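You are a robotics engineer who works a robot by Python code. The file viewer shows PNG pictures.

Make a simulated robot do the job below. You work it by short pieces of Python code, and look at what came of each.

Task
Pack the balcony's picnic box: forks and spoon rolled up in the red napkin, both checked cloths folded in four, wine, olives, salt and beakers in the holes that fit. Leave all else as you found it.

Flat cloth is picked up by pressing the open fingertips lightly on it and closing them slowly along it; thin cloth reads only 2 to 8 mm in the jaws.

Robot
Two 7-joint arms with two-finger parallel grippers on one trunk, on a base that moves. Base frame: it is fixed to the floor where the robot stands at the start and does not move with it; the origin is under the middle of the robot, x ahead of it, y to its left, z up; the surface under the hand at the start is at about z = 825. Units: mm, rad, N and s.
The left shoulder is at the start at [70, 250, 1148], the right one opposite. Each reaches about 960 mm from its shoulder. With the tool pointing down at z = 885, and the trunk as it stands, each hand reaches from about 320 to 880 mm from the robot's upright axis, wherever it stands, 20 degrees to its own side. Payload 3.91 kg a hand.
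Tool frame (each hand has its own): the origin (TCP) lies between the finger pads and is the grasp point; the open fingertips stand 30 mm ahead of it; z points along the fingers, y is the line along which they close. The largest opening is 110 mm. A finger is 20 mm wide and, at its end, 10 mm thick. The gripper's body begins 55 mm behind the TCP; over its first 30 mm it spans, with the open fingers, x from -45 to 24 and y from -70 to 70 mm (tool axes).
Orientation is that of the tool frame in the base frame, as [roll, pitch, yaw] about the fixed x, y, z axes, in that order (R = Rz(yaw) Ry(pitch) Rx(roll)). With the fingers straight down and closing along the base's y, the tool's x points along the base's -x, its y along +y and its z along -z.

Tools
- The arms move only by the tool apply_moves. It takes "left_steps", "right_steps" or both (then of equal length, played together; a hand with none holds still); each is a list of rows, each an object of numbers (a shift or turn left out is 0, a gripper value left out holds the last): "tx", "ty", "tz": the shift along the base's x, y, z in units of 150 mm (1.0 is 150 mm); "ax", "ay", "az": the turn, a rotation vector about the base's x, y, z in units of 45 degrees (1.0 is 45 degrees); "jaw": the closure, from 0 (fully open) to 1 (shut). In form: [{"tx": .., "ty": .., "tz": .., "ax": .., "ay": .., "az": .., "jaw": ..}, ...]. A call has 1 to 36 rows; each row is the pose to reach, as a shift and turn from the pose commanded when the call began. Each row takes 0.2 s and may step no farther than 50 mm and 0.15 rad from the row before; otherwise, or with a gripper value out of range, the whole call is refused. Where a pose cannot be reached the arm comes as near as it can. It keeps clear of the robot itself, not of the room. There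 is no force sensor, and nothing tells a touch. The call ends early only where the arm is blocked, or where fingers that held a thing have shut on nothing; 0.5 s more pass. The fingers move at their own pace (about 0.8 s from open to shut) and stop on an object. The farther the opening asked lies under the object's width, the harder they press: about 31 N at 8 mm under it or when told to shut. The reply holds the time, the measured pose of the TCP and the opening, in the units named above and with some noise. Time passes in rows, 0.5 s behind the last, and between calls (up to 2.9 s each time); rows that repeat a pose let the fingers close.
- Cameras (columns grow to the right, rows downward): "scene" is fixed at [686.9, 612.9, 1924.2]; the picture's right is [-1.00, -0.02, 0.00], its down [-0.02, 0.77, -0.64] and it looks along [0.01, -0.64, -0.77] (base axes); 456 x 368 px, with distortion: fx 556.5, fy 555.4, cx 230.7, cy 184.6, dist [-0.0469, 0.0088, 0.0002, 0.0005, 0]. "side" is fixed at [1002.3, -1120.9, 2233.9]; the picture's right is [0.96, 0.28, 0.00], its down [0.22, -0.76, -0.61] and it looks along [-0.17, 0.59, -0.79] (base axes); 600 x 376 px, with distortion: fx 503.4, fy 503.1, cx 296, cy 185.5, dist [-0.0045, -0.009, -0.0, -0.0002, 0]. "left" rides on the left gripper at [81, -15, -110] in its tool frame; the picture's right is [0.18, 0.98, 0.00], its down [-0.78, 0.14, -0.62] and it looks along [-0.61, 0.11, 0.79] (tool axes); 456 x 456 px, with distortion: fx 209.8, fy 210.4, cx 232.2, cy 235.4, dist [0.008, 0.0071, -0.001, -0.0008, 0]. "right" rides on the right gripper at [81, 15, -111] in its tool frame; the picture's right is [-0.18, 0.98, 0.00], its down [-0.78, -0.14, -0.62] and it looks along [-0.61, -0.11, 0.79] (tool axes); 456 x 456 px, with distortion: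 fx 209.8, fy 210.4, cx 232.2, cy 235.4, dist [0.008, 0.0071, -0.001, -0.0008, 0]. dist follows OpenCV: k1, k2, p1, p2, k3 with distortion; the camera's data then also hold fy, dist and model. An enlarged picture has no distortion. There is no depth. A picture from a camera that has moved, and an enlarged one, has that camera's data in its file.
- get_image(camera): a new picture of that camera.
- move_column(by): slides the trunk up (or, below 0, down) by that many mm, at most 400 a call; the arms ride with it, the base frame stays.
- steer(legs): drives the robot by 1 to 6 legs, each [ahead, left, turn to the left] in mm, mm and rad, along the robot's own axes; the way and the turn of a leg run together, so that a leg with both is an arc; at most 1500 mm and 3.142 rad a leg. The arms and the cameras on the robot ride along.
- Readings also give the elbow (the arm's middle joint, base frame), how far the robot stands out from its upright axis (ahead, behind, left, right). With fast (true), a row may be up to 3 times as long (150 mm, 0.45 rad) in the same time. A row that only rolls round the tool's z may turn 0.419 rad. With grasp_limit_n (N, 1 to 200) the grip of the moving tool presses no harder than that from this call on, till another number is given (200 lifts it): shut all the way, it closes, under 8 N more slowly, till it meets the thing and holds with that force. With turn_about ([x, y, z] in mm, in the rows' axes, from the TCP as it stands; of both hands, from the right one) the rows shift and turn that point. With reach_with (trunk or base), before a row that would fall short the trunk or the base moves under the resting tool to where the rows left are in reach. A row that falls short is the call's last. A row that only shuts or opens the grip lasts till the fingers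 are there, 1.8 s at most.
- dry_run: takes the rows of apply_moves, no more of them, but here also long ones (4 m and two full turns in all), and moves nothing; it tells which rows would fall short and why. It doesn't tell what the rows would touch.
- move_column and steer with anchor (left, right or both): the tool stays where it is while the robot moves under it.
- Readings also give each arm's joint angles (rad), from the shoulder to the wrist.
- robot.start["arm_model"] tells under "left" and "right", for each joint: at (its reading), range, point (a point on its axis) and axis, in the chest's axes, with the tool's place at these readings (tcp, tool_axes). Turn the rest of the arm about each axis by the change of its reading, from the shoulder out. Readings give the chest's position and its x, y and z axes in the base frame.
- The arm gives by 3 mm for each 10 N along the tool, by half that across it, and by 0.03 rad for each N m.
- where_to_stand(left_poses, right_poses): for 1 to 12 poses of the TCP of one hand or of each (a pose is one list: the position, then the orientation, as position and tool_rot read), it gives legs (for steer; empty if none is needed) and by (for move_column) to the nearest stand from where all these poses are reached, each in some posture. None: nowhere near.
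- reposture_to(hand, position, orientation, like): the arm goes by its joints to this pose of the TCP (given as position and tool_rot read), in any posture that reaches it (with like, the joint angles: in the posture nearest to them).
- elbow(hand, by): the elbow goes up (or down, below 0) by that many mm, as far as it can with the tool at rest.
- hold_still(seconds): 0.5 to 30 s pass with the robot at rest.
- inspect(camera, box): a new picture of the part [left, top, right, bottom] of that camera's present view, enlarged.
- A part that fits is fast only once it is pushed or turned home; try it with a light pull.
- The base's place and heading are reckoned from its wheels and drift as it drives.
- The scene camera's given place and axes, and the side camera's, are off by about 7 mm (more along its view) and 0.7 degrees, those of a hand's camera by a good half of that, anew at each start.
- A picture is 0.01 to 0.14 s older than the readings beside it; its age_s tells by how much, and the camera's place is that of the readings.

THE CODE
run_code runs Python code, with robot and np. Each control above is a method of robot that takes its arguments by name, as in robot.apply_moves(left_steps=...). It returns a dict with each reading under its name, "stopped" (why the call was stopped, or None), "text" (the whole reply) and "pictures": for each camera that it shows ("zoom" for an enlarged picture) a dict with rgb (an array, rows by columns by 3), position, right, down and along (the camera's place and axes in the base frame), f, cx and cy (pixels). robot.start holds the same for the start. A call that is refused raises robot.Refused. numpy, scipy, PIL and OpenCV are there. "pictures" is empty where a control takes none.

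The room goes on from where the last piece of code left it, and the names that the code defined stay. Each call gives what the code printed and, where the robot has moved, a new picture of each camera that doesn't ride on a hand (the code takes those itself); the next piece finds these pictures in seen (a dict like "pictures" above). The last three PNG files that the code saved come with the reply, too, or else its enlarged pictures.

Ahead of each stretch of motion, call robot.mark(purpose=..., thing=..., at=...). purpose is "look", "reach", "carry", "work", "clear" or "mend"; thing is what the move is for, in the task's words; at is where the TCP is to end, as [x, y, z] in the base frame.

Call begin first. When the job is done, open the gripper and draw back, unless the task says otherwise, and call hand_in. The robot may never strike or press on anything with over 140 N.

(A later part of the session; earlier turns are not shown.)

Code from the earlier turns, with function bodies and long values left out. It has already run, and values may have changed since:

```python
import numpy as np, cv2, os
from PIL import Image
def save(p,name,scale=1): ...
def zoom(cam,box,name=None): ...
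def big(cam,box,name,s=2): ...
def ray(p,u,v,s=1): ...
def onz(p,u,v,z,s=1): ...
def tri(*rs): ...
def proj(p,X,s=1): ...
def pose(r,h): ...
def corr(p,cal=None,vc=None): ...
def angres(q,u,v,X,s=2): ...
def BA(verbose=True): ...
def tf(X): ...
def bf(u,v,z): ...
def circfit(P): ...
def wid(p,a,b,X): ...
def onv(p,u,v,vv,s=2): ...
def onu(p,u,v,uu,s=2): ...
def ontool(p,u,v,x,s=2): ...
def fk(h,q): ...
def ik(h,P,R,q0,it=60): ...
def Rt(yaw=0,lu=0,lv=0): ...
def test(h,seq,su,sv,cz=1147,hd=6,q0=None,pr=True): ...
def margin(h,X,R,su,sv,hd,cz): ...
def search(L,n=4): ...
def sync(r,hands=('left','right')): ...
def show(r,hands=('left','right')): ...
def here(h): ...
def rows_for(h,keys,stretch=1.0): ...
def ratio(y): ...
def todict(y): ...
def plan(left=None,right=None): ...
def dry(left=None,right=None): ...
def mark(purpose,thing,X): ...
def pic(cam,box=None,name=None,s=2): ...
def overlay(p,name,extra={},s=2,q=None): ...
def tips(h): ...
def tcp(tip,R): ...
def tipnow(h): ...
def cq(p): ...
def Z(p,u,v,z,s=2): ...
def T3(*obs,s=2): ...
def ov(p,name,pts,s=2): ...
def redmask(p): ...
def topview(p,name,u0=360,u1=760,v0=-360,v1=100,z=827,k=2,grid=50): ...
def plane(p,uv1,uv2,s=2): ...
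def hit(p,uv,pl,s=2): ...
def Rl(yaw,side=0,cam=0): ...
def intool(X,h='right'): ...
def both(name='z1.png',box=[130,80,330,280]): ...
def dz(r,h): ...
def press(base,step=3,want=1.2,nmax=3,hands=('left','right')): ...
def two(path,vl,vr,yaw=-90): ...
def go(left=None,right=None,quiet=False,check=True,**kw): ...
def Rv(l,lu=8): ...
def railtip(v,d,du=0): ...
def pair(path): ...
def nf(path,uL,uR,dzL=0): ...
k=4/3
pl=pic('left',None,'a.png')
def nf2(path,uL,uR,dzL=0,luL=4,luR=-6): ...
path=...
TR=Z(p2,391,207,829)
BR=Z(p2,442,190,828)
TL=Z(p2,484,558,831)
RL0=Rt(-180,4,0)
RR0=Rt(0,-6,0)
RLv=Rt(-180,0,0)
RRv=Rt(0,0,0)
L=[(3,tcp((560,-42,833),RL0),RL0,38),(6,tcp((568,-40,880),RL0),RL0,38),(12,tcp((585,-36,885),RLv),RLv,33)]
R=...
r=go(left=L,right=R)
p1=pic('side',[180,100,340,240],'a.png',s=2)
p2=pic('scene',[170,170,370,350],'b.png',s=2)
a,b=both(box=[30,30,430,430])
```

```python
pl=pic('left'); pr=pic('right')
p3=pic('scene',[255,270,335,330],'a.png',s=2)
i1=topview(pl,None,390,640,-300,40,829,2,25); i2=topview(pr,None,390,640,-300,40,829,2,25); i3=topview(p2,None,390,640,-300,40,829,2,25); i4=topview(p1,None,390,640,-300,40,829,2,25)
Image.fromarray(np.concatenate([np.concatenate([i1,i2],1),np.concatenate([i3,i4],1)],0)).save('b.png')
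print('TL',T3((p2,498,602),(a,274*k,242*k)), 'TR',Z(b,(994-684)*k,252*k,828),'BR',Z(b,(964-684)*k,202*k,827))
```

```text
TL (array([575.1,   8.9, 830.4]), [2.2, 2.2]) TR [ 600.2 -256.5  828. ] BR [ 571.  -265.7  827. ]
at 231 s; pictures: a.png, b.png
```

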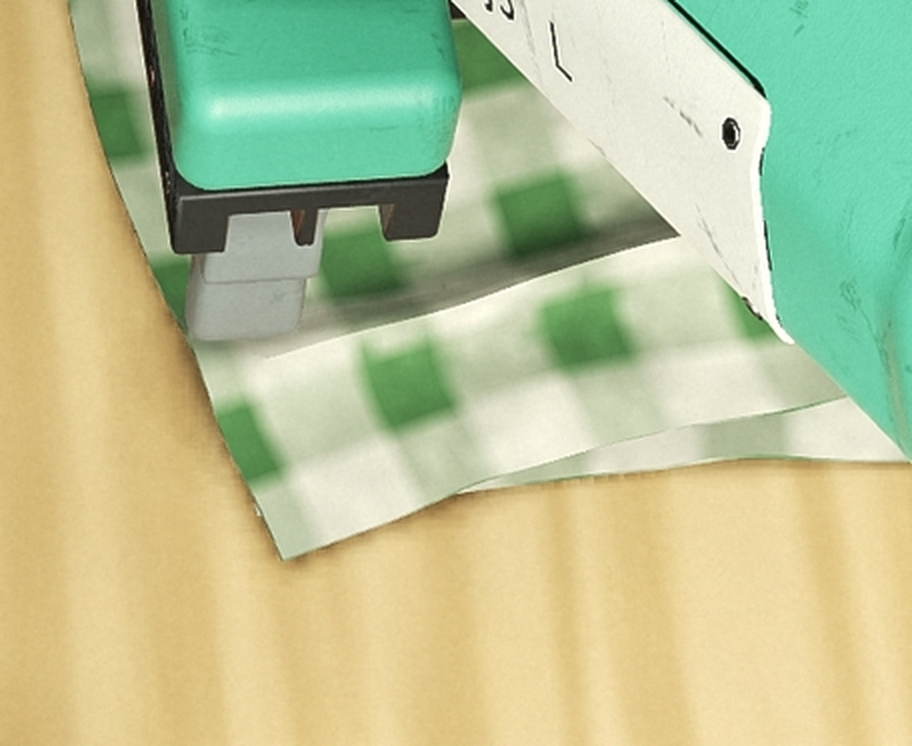

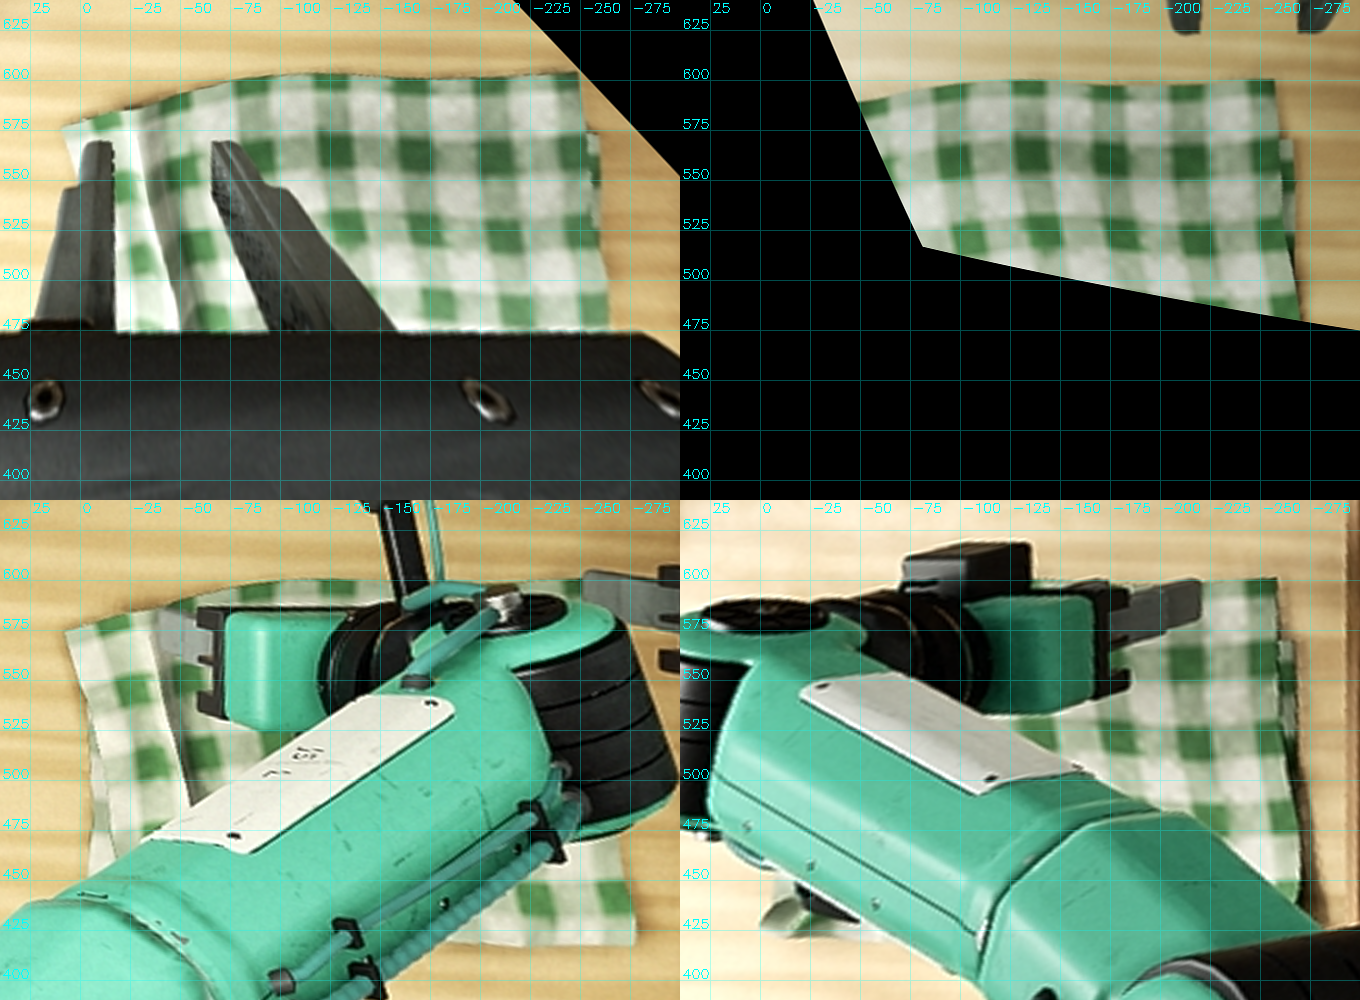

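```python
mark('mend','green checked cloth',(586,-248,854))
r=go(right=[(4,tcp((598,-226,833),RRv),RRv,33),(6,tcp((598,-226,824),RRv),RRv,33)])
print('dz',dz(r,'right'))
r=go(right=[(5,tcp((586,-248,824),RRv),RRv,33)])
p2=pic('scene',[230,190,350,330],'b.png',s=2)
a,b=both(box=[30,30,430,430])
pl=pic('left'); pr=pic('right')
i1=topview(pl,None,390,640,-300,40,829,2,25); i2=topview(pr,None,390,640,-300,40,829,2,25); i3=topview(p2,None,390,640,-300,40,829,2,25); i4=topview(pic('side',[180,100,340,240]),None,390,640,-300,40,829,2,25)
Image.fromarray(np.concatenate([np.concatenate([i1,i2],1),np.concatenate([i3,i4],1)],0)).save('a.png')
```

```text
6 rows
right at [ 596.7 -225.6  854.6] meas-cmd [-1.3  0.4  0.6] rot err 0.004 open 33.3 q [1.489, 0.255, -2.037, 1.581, -1.674, 1.084, -1.773]
dz 0.5706903141335715
5 rows
right at [ 584.9 -246.3  854.5] meas-cmd [-1.1  1.7  0.5] rot err 0.004 open 33.3 q [1.497, 0.307, -2.053, 1.651, -1.703, 1.073, -1.752]
at 234 s; pictures: scene, side, b.png, z1.png, a.png
```

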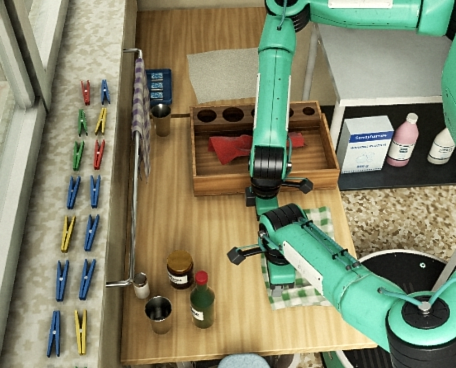

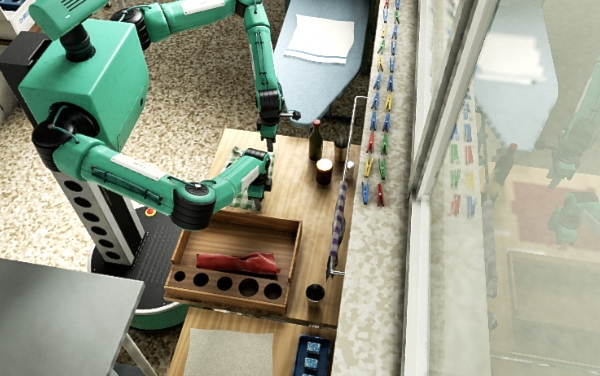

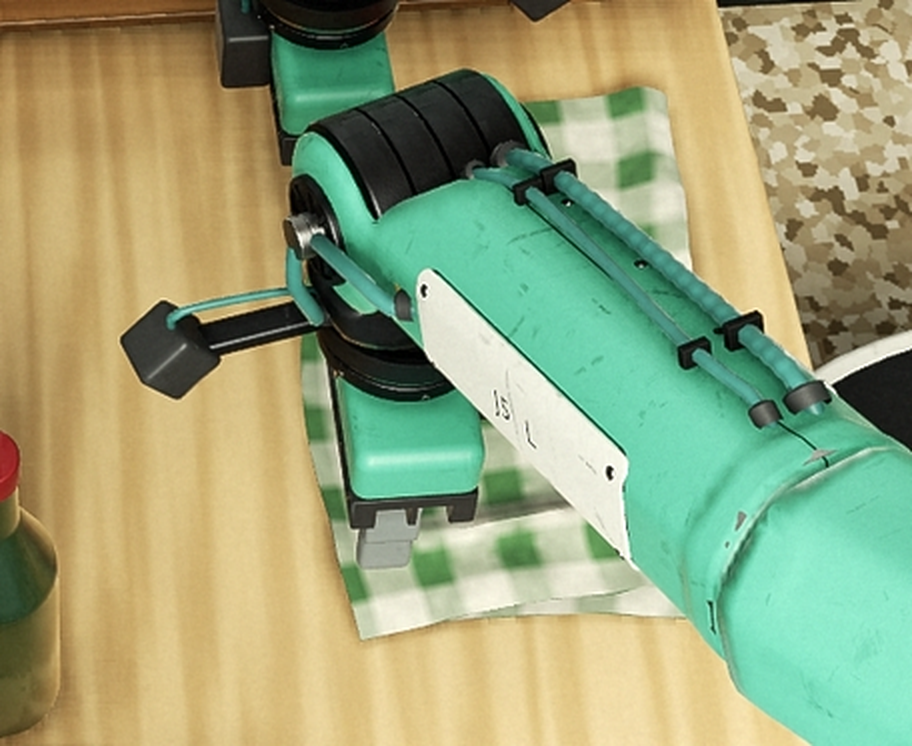

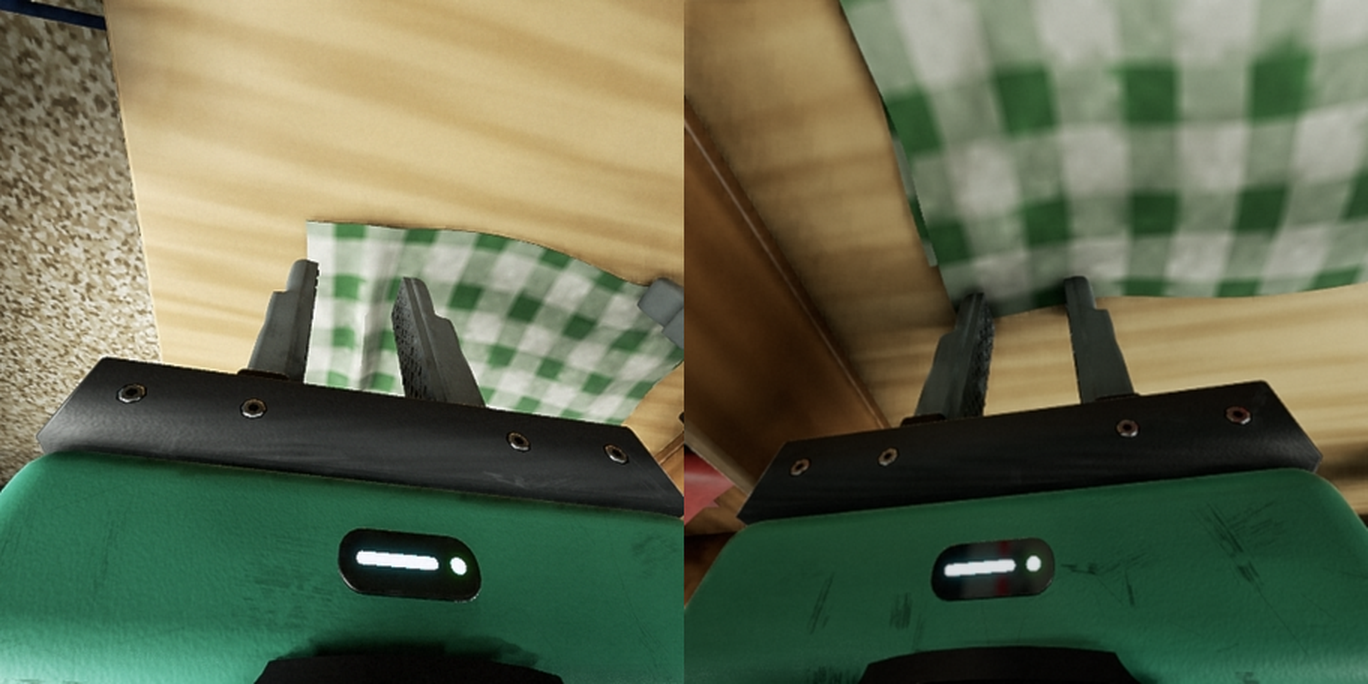

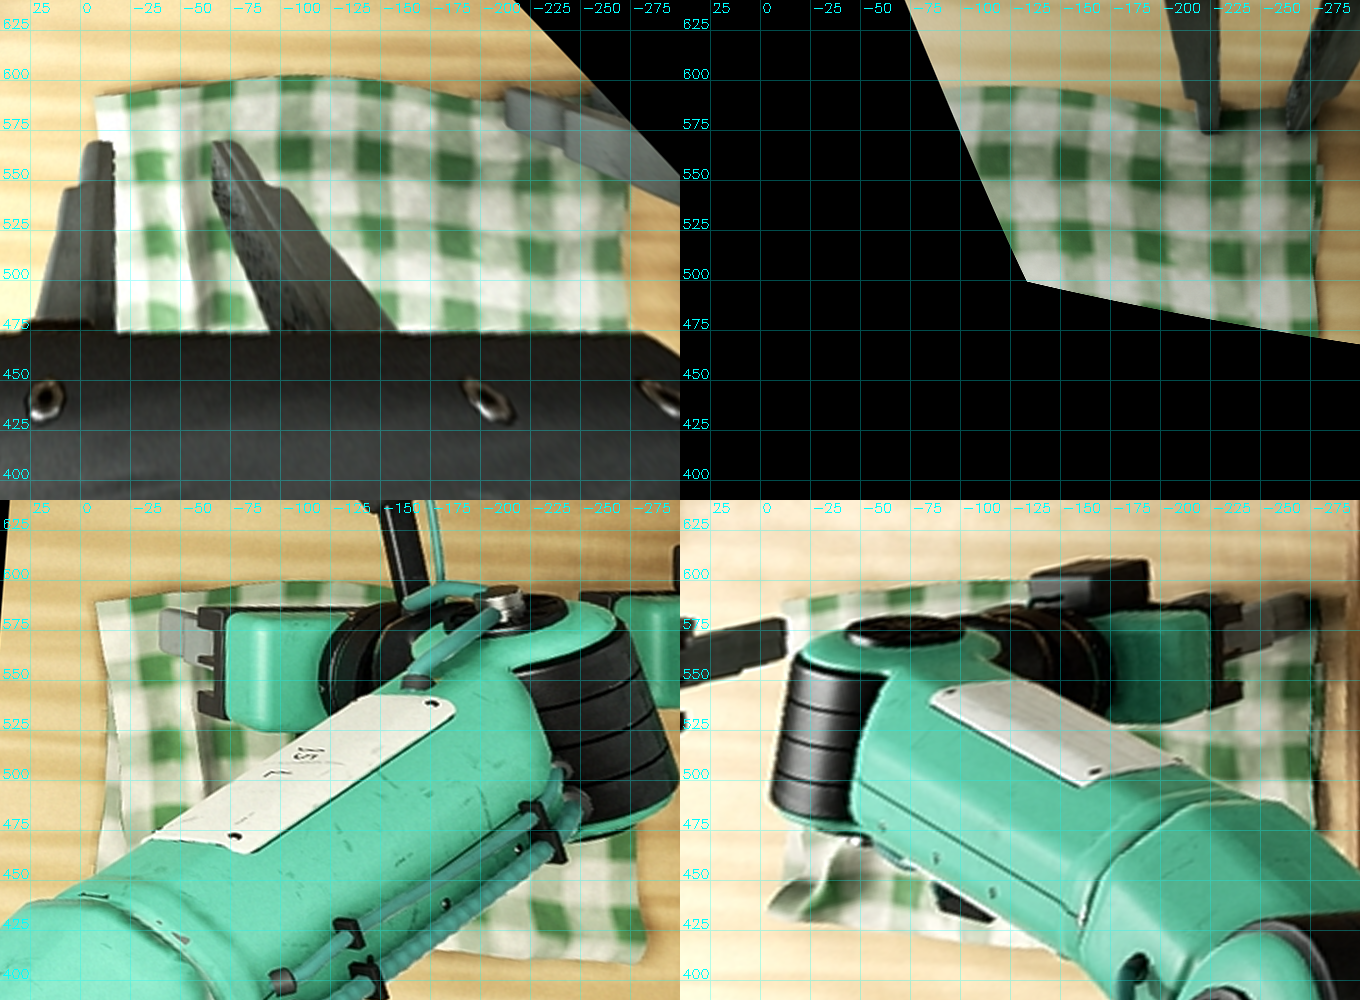

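```python
mark('mend','green checked cloth',(557,-236,862))
r=go(right=[(1,tcp((586,-248,822.5),RRv),RRv,33),(4,tcp((586,-241,822.5),RRv),RRv,19),(8,tcp((586,-233,822.5),RRv),RRv,0),(9,tcp((586,-233,822.5),RRv),RRv,0)])
print(r['right_opening'])
r=go(right=[(3,tcp((572,-228,855),RRv),RRv,0),(6,tcp((538,-218,884),RRv),RRv,0)])
print(r['right_opening'])
p2=pic('scene',[230,190,350,330],'b.png',s=2)
p1=pic('side',[200,130,300,220],'a.png',s=2)
a,b=both(box=[30,30,430,430])
```

```text
9 rows
right at [ 585.1 -233.   854.6] meas-cmd [-0.9 -0.   2.1] rot err 0.004 open 1.6 q [1.491, 0.274, -2.044, 1.625, -1.693, 1.086, -1.745]
1.6
6 rows
right at [ 536.6 -217.   914.3] meas-cmd [-1.4  1.   0.3] rot err 0.003 open 1.6 q [1.597, 0.283, -2.016, 1.824, -1.669, 1.143, -1.587]
1.6
at 238 s; pictures: scene, side, b.png, a.png, z1.png
```

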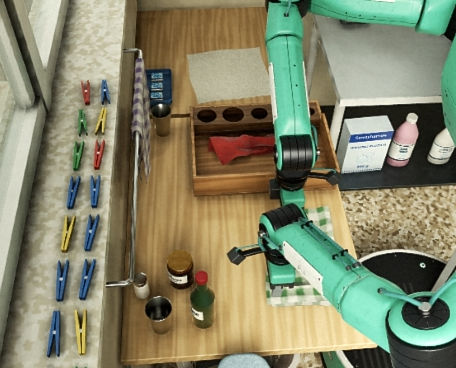

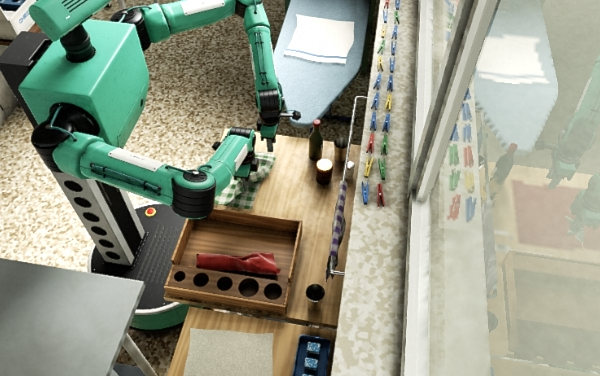

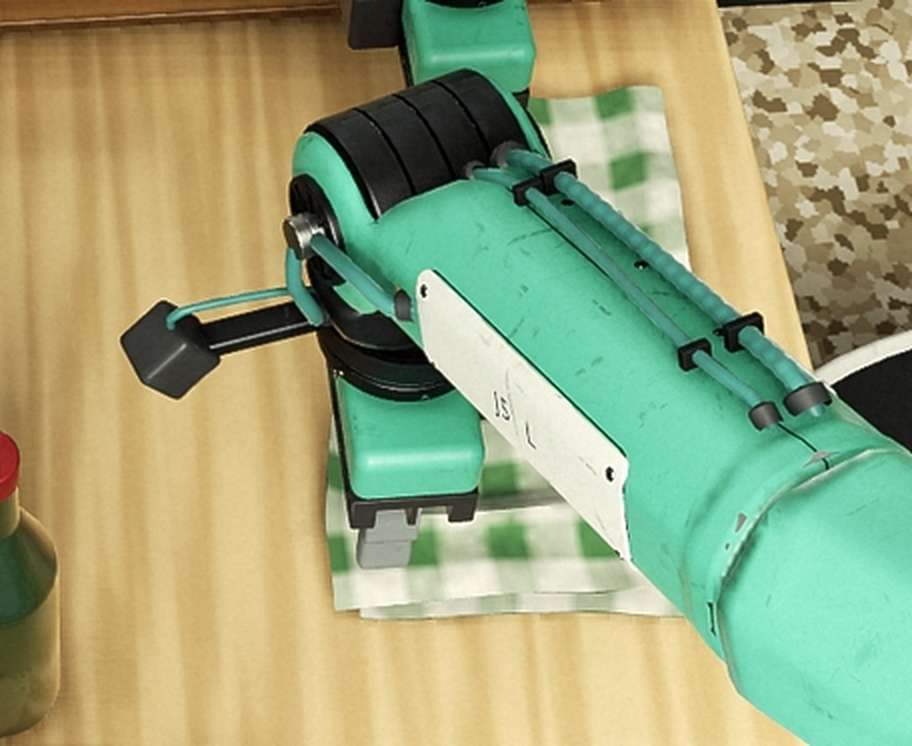

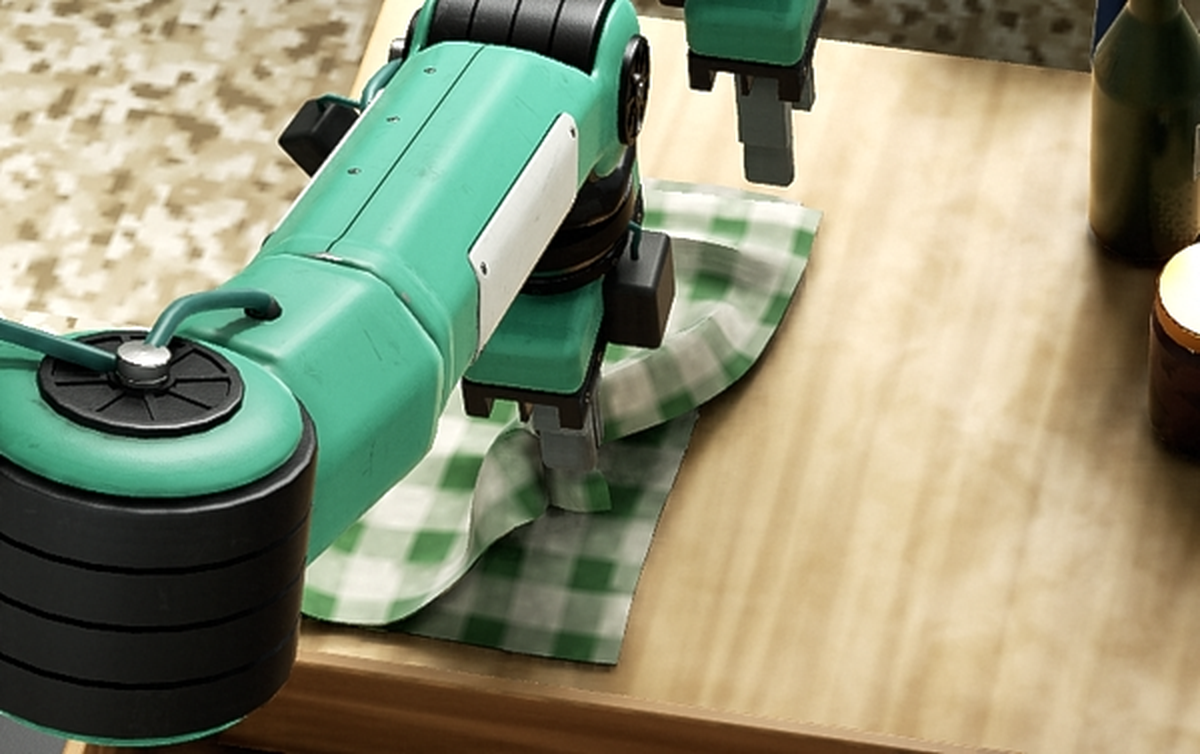

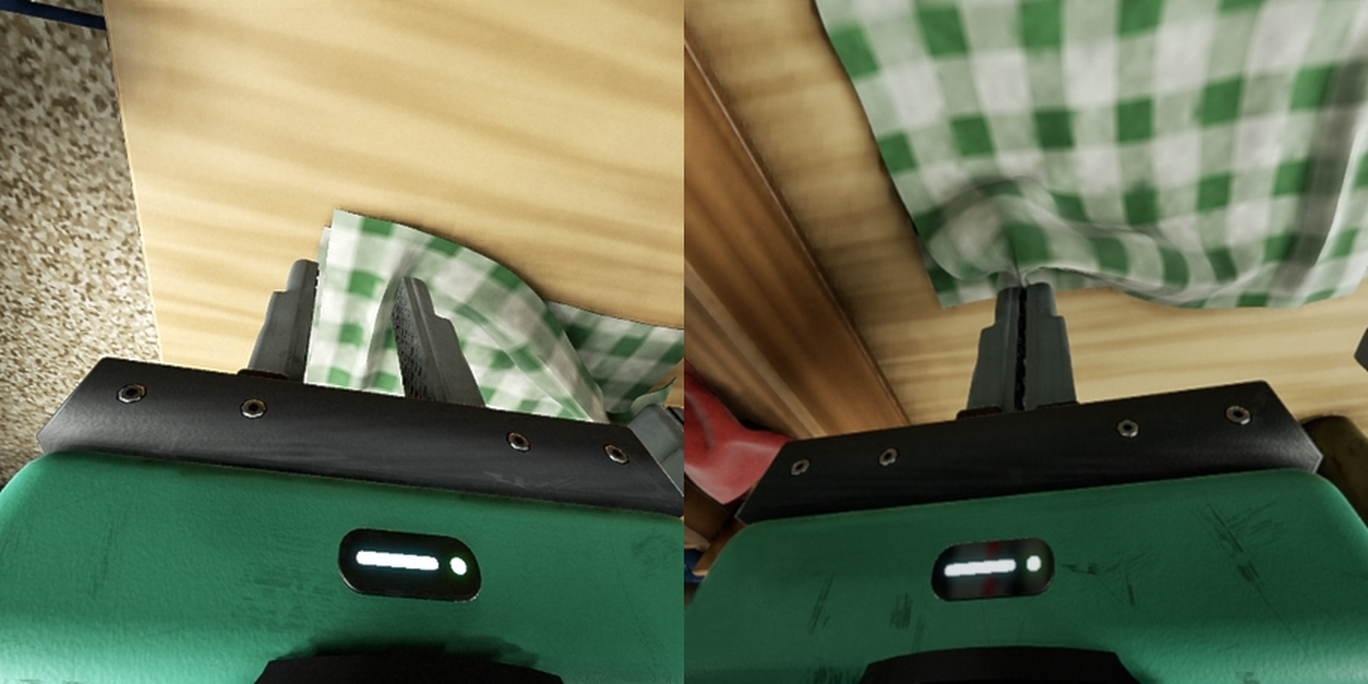

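```python
print('TL',T3((p2,334,610),(a,334*k,210*k),(p1,822,211)))
print('BL',T3((p2,362,618),(a,323*k,228*k)))
print('BR',T3((p1,617,664),(b,(942-684)*k,306*k)))
print('Bmid',Z(p1,697,417,827),Z(a,550*k,302*k,827),Z(a,683*k,329*k,827))
pl=pic('left',[170,110,330,270]); pr=pic('right')
i1=topview(pl,'a.png',520,640,-200,20,829,5,20)
i3=topview(p2,None,390,640,-300,40,829,2,25); i4=topview(p1,None,390,640,-300,40,829,2,25)
Image.fromarray(np.concatenate([i3,i4],1)).save('b.png')
```

```text
TL (array([598.2, -21.8, 826.4]), [1.1, 1.5, 0.7])
BL (array([588.2, -16.5, 829. ]), [1.1, 1.1])
BR (array([ 562.3, -277.2,  826.8]), [0.5, 0.5])
Bmid [ 567.9 -146.   827. ] [ 568.4 -161.2  827. ] [ 565.4 -257.2  827. ]
at 238 s; pictures: a.png, b.png
```

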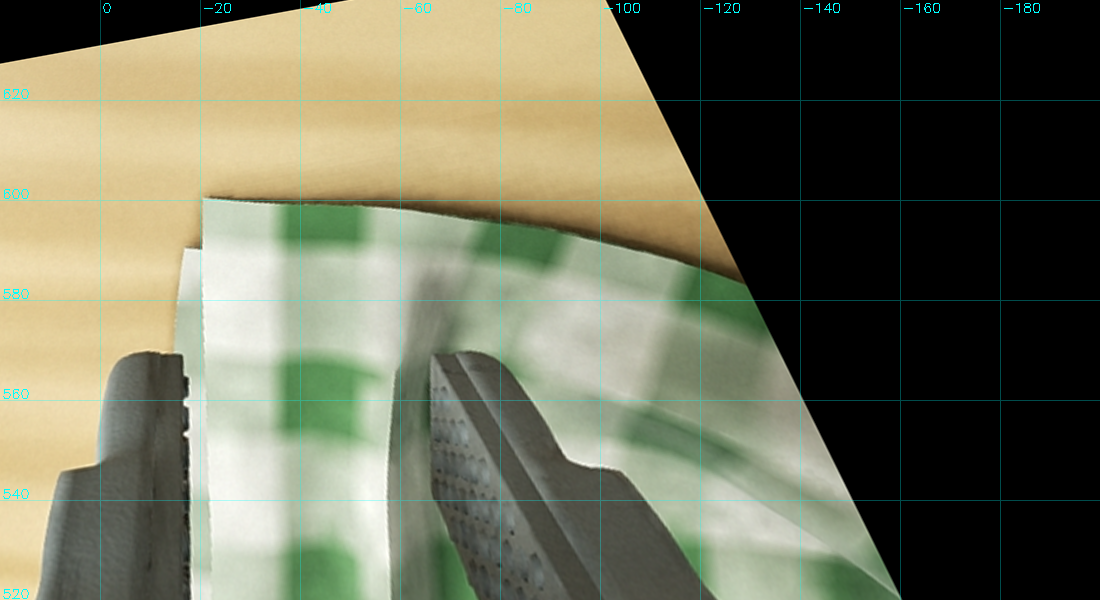

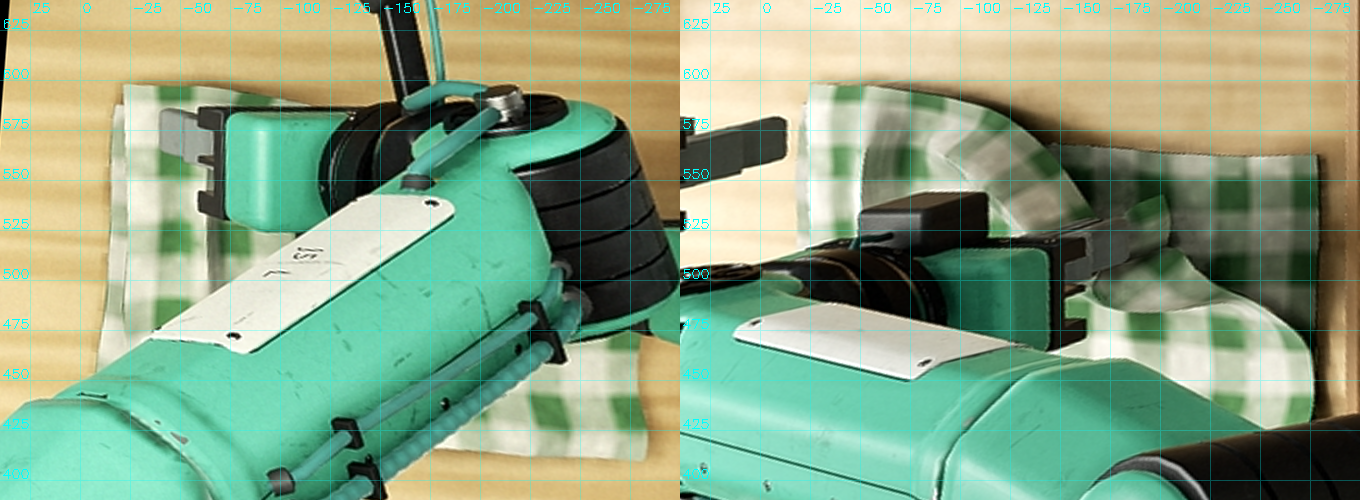

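```python
RL5=Rt(-185,0,0)
mark('mend','green checked cloth',(599,-52,853))
r=go(left=[(4,tcp((599,-52,836),RL5),RL5,33),(6,tcp((599,-52,822.5),RL5),RL5,33)])
a=pic('left',[150,90,330,270],'a.png',s=1.5)
print(dz(r,'left'))
```

```text
6 rows
left at [598.4 -51.5 855.8] meas-cmd [-0.6  0.5  3.3] rot err 0.003 open 33.6 q [1.513, 0.571, -2.082, 1.73, 1.414, -1.044, -2.007]
3.346072702454876
at 240 s; pictures: scene, side, a.png
```

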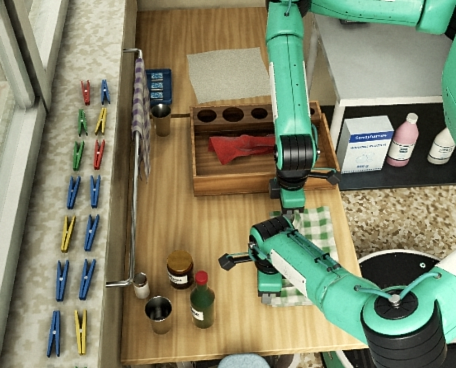

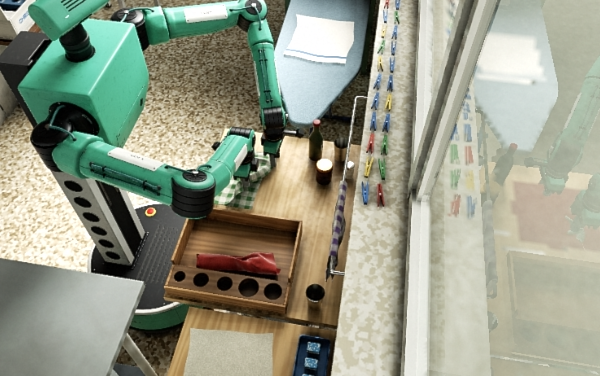

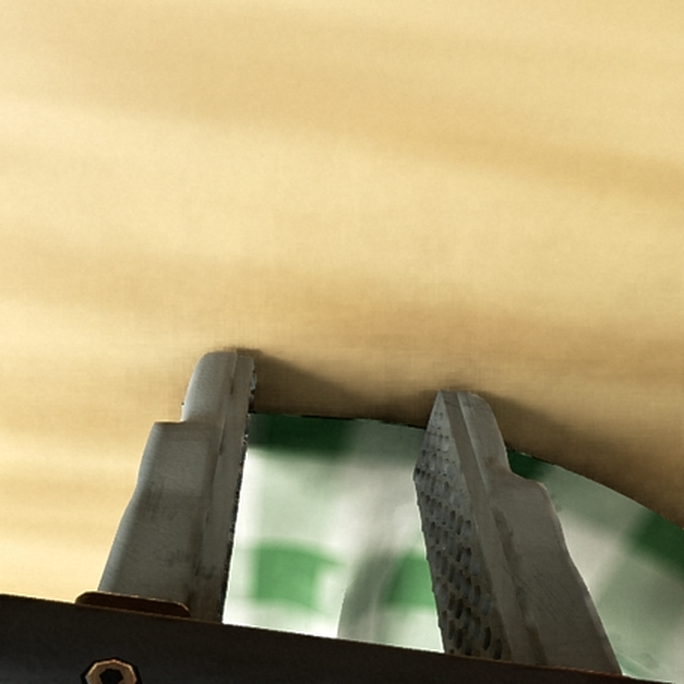

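```python
r=go(left=[(4,tcp((598,-60,823),RL5),RL5,17),(7,tcp((597,-67,823),RL5),RL5,0),(8,tcp((597,-67,823),RL5),RL5,0)])
print(r['left_opening'])
mark('work','green checked cloth',(555,-62,914))
r=go(left=[(2,tcp((588,-66,845),RL5),RL5,0),(5,tcp((555,-58,884),RL5),RL5,0)])
print(r['left_opening'],r['right_opening'])
p2=pic('scene',[230,190,350,330],'b.png',s=2)
p1=pic('side',[200,130,300,220],'a.png',s=2)
a,b=both(box=[30,30,430,430])
```

```text
8 rows
left at [596.9 -66.4 855.9] meas-cmd [-0.1  0.6  2.9] rot err 0.007 open 1.9 q [1.508, 0.538, -2.073, 1.724, 1.414, -1.058, -1.983]
1.9
5 rows
left at [554.4 -57.  914.5] meas-cmd [-0.6  1.   0.5] rot err 0.002 open 1.9 q [1.616, 0.63, -2.066, 1.943, 1.419, -1.121, -1.887]
1.9 1.6
at 244 s; pictures: scene, side, b.png, a.png, z1.png
```

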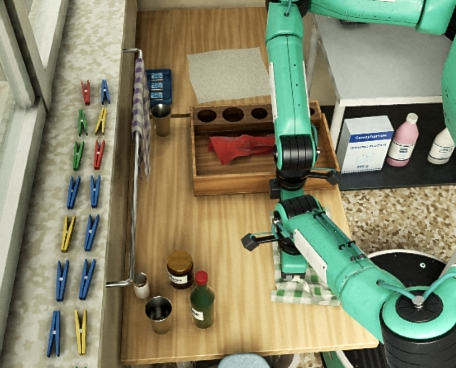

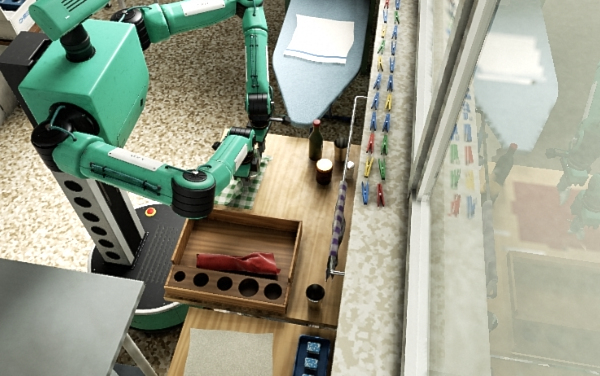

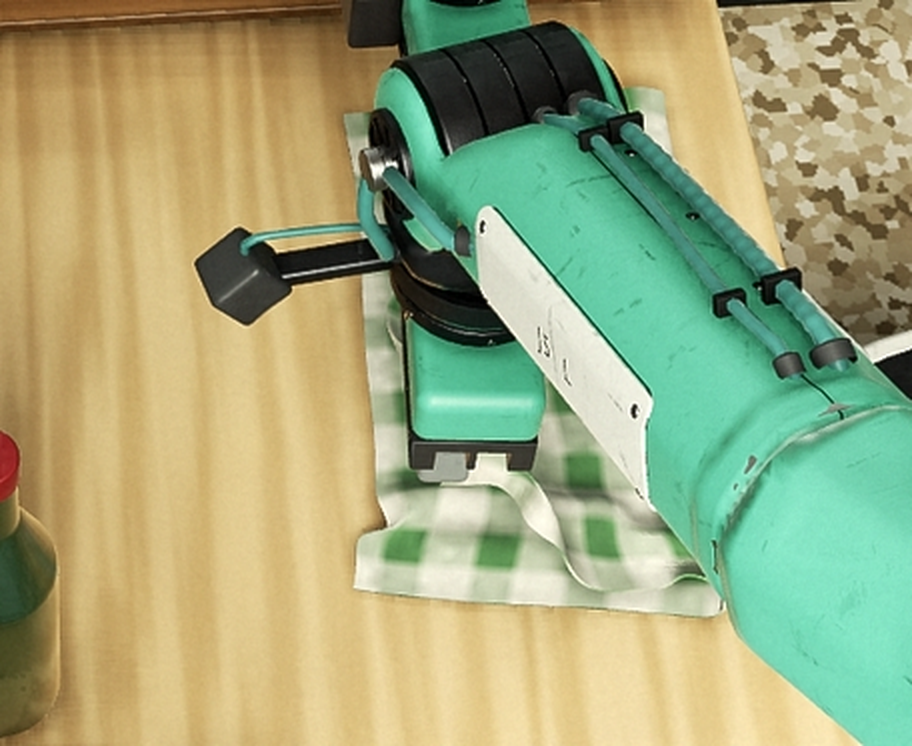

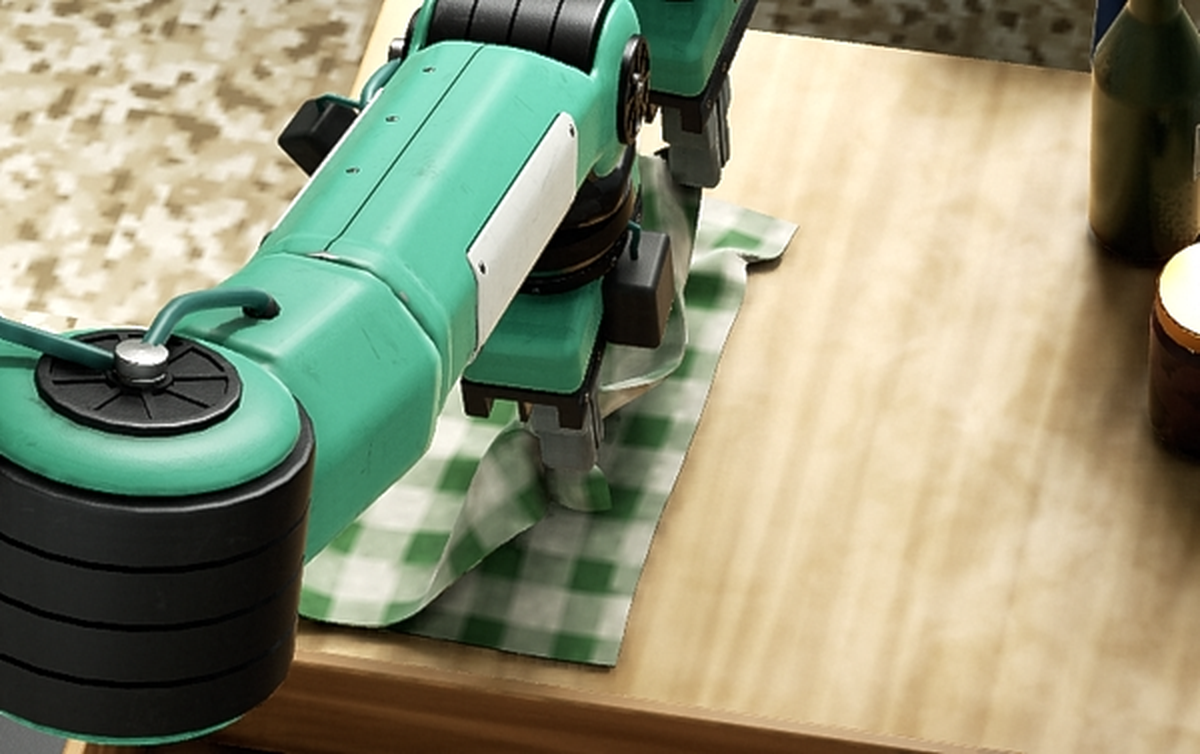

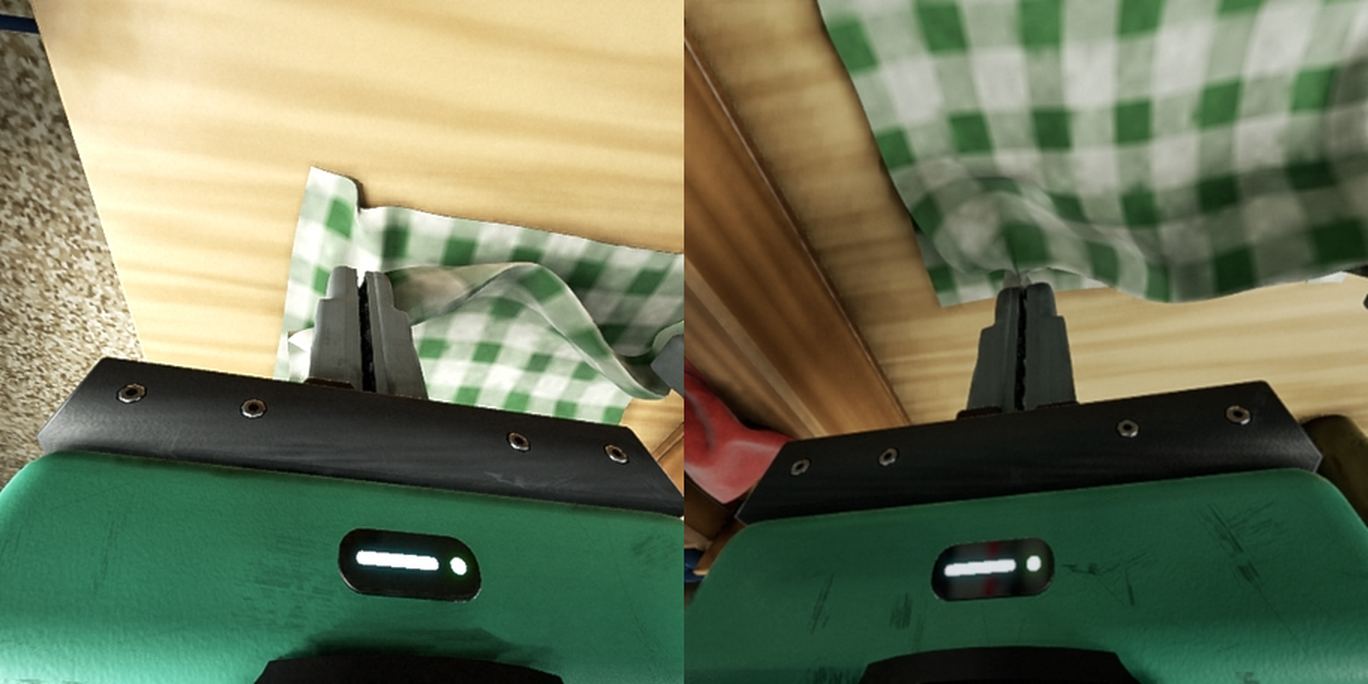

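```python
PL=[(3,505,-53,120),(6,452,-50,162),(9,420,-50,153),(12,455,-52,132),(16,520,-54,72),(19,556,-55,36)]
PR=[(3,488,-224,120),(6,435,-228,162),(9,403,-229,153),(12,440,-230,132),(16,505,-232,72),(19,541,-233,36)]
mark('work','green checked cloth',(541,-233,892))
r=go(left=[(t,tcp((u,v,826+h),RL5),RL5,0) for t,u,v,h in PL],right=[(t,tcp((u,v,826+h),RRv),RRv,0) for t,u,v,h in PR])
print(r['left_opening'],r['right_opening'])
p2=pic('scene',[230,190,350,330],'b.png',s=2)
p1=pic('side',[200,130,300,220],'a.png',s=2)
a,b=both(box=[30,30,430,430])
```

```text
19 rows
left at [555.4 -53.8 891.7] meas-cmd [-0.6  1.2 -0.3] rot err 0.003 open 1.9 q [1.578, 0.625, -2.082, 1.916, 1.384, -1.094, -1.89]
right at [ 539.2 -232.9  891.8] meas-cmd [-1.8  0.1 -0.2] rot err 0.002 open 1.6 q [1.564, 0.309, -2.042, 1.815, -1.705, 1.115, -1.606]
1.9 1.6
at 248 s; pictures: scene, side, b.png, a.png, z1.png
```

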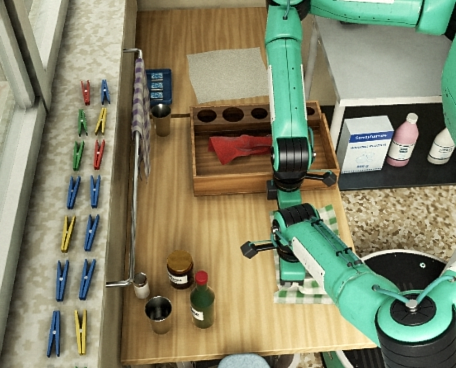

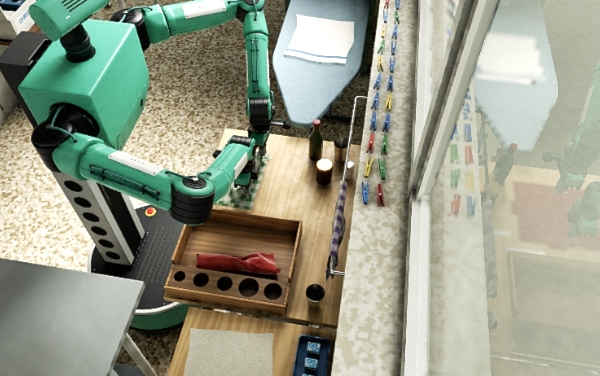

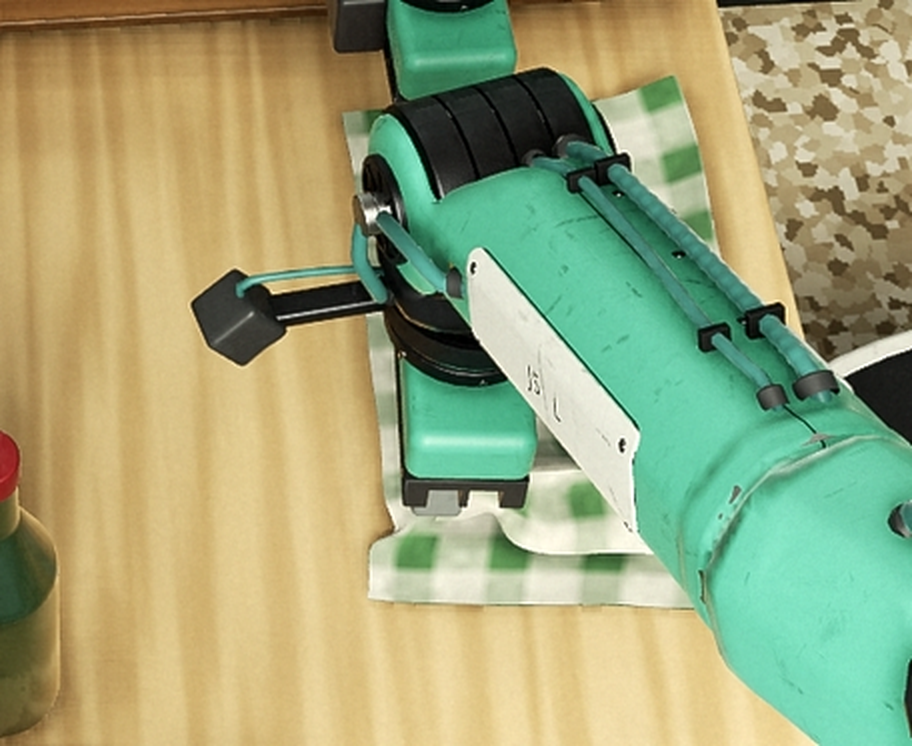

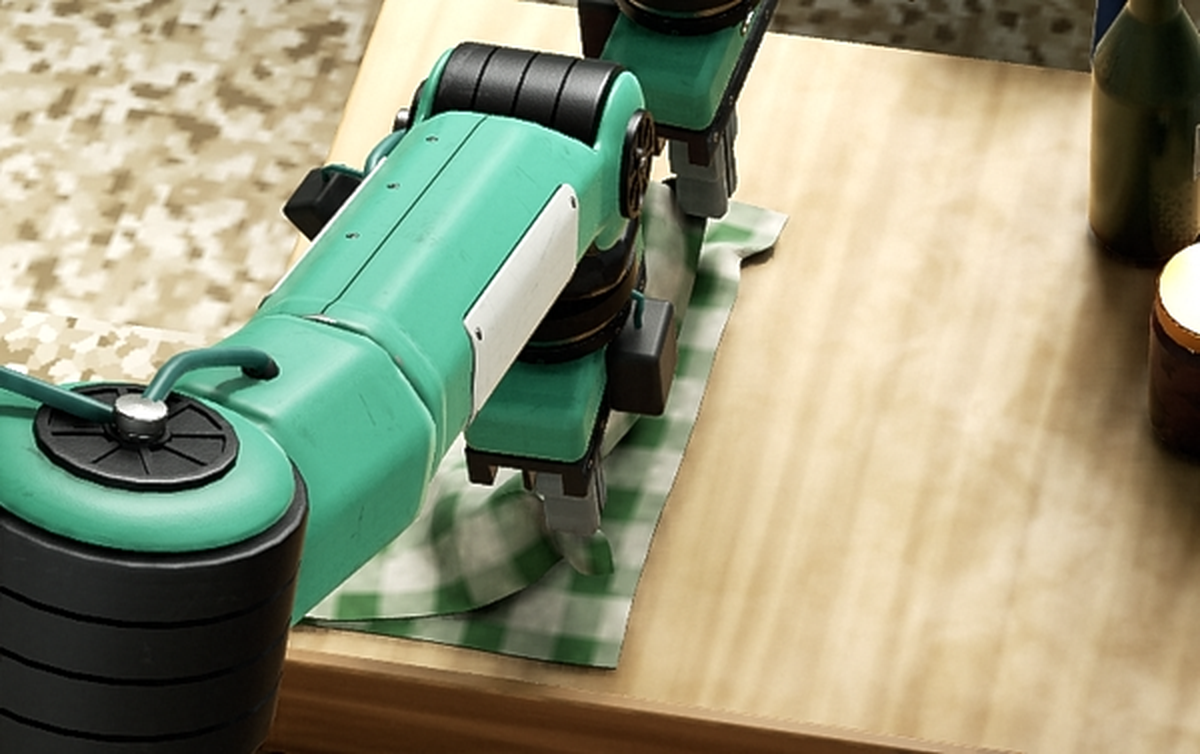

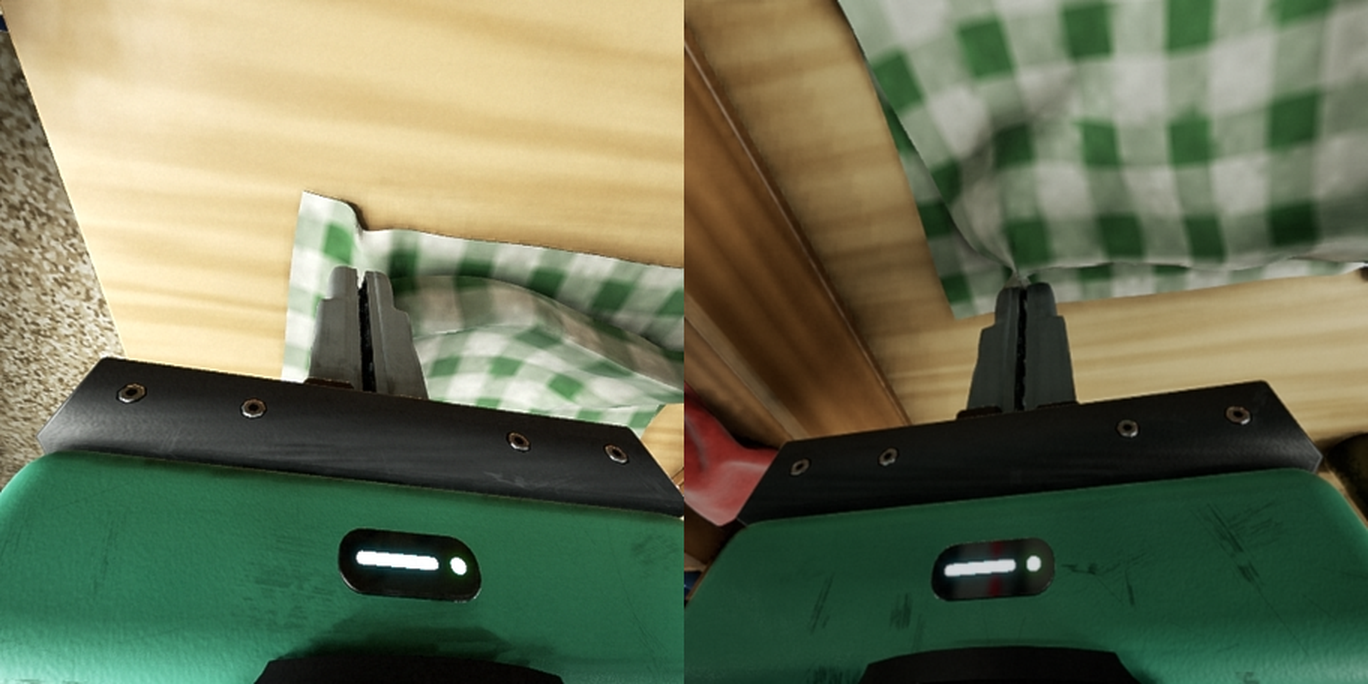

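```python
L=[(3,tcp((575,-61,831),RL5),RL5,0),(4,tcp((576,-62,829),RL5),RL5,0),(8,tcp((577,-44,829),RL5),RL5,36),(11,tcp((570,-42,875),RL0),RL0,36),(13,tcp((560,-46,885),RL0),RL0,33)]
R=[(3,tcp((563,-227,831),RRv),RRv,0),(4,tcp((564,-227,828),RRv),RRv,0),(8,tcp((564,-246,828),RRv),RRv,36),(11,tcp((545,-246,875),RRv),RRv,36),(13,tcp((495,-225,900),RR0),RR0,33)]
mark('work','green checked cloth',(564,-246,858))
r=go(left=L,right=R)
p2=pic('scene',[230,190,350,330],'b.png',s=2)
p1=pic('side',[200,130,300,220],'a.png',s=2)
a,b=both(box=[30,30,430,430])
```

```text
13 rows
left at [561.7 -45.4 915.2] meas-cmd [-0.4  0.6  0.3] rot err 0.004 open 32.6 q [1.604, 0.648, -2.047, 1.885, 1.517, -1.148, -1.906]
right at [ 490.7 -224.5  930.5] meas-cmd [-1.2  0.5  0.6] rot err 0.006 open 32.6 q [1.639, 0.295, -2.044, 2.026, -1.841, 1.161, -1.346]
at 252 s; pictures: scene, side, b.png, a.png, z1.png
```

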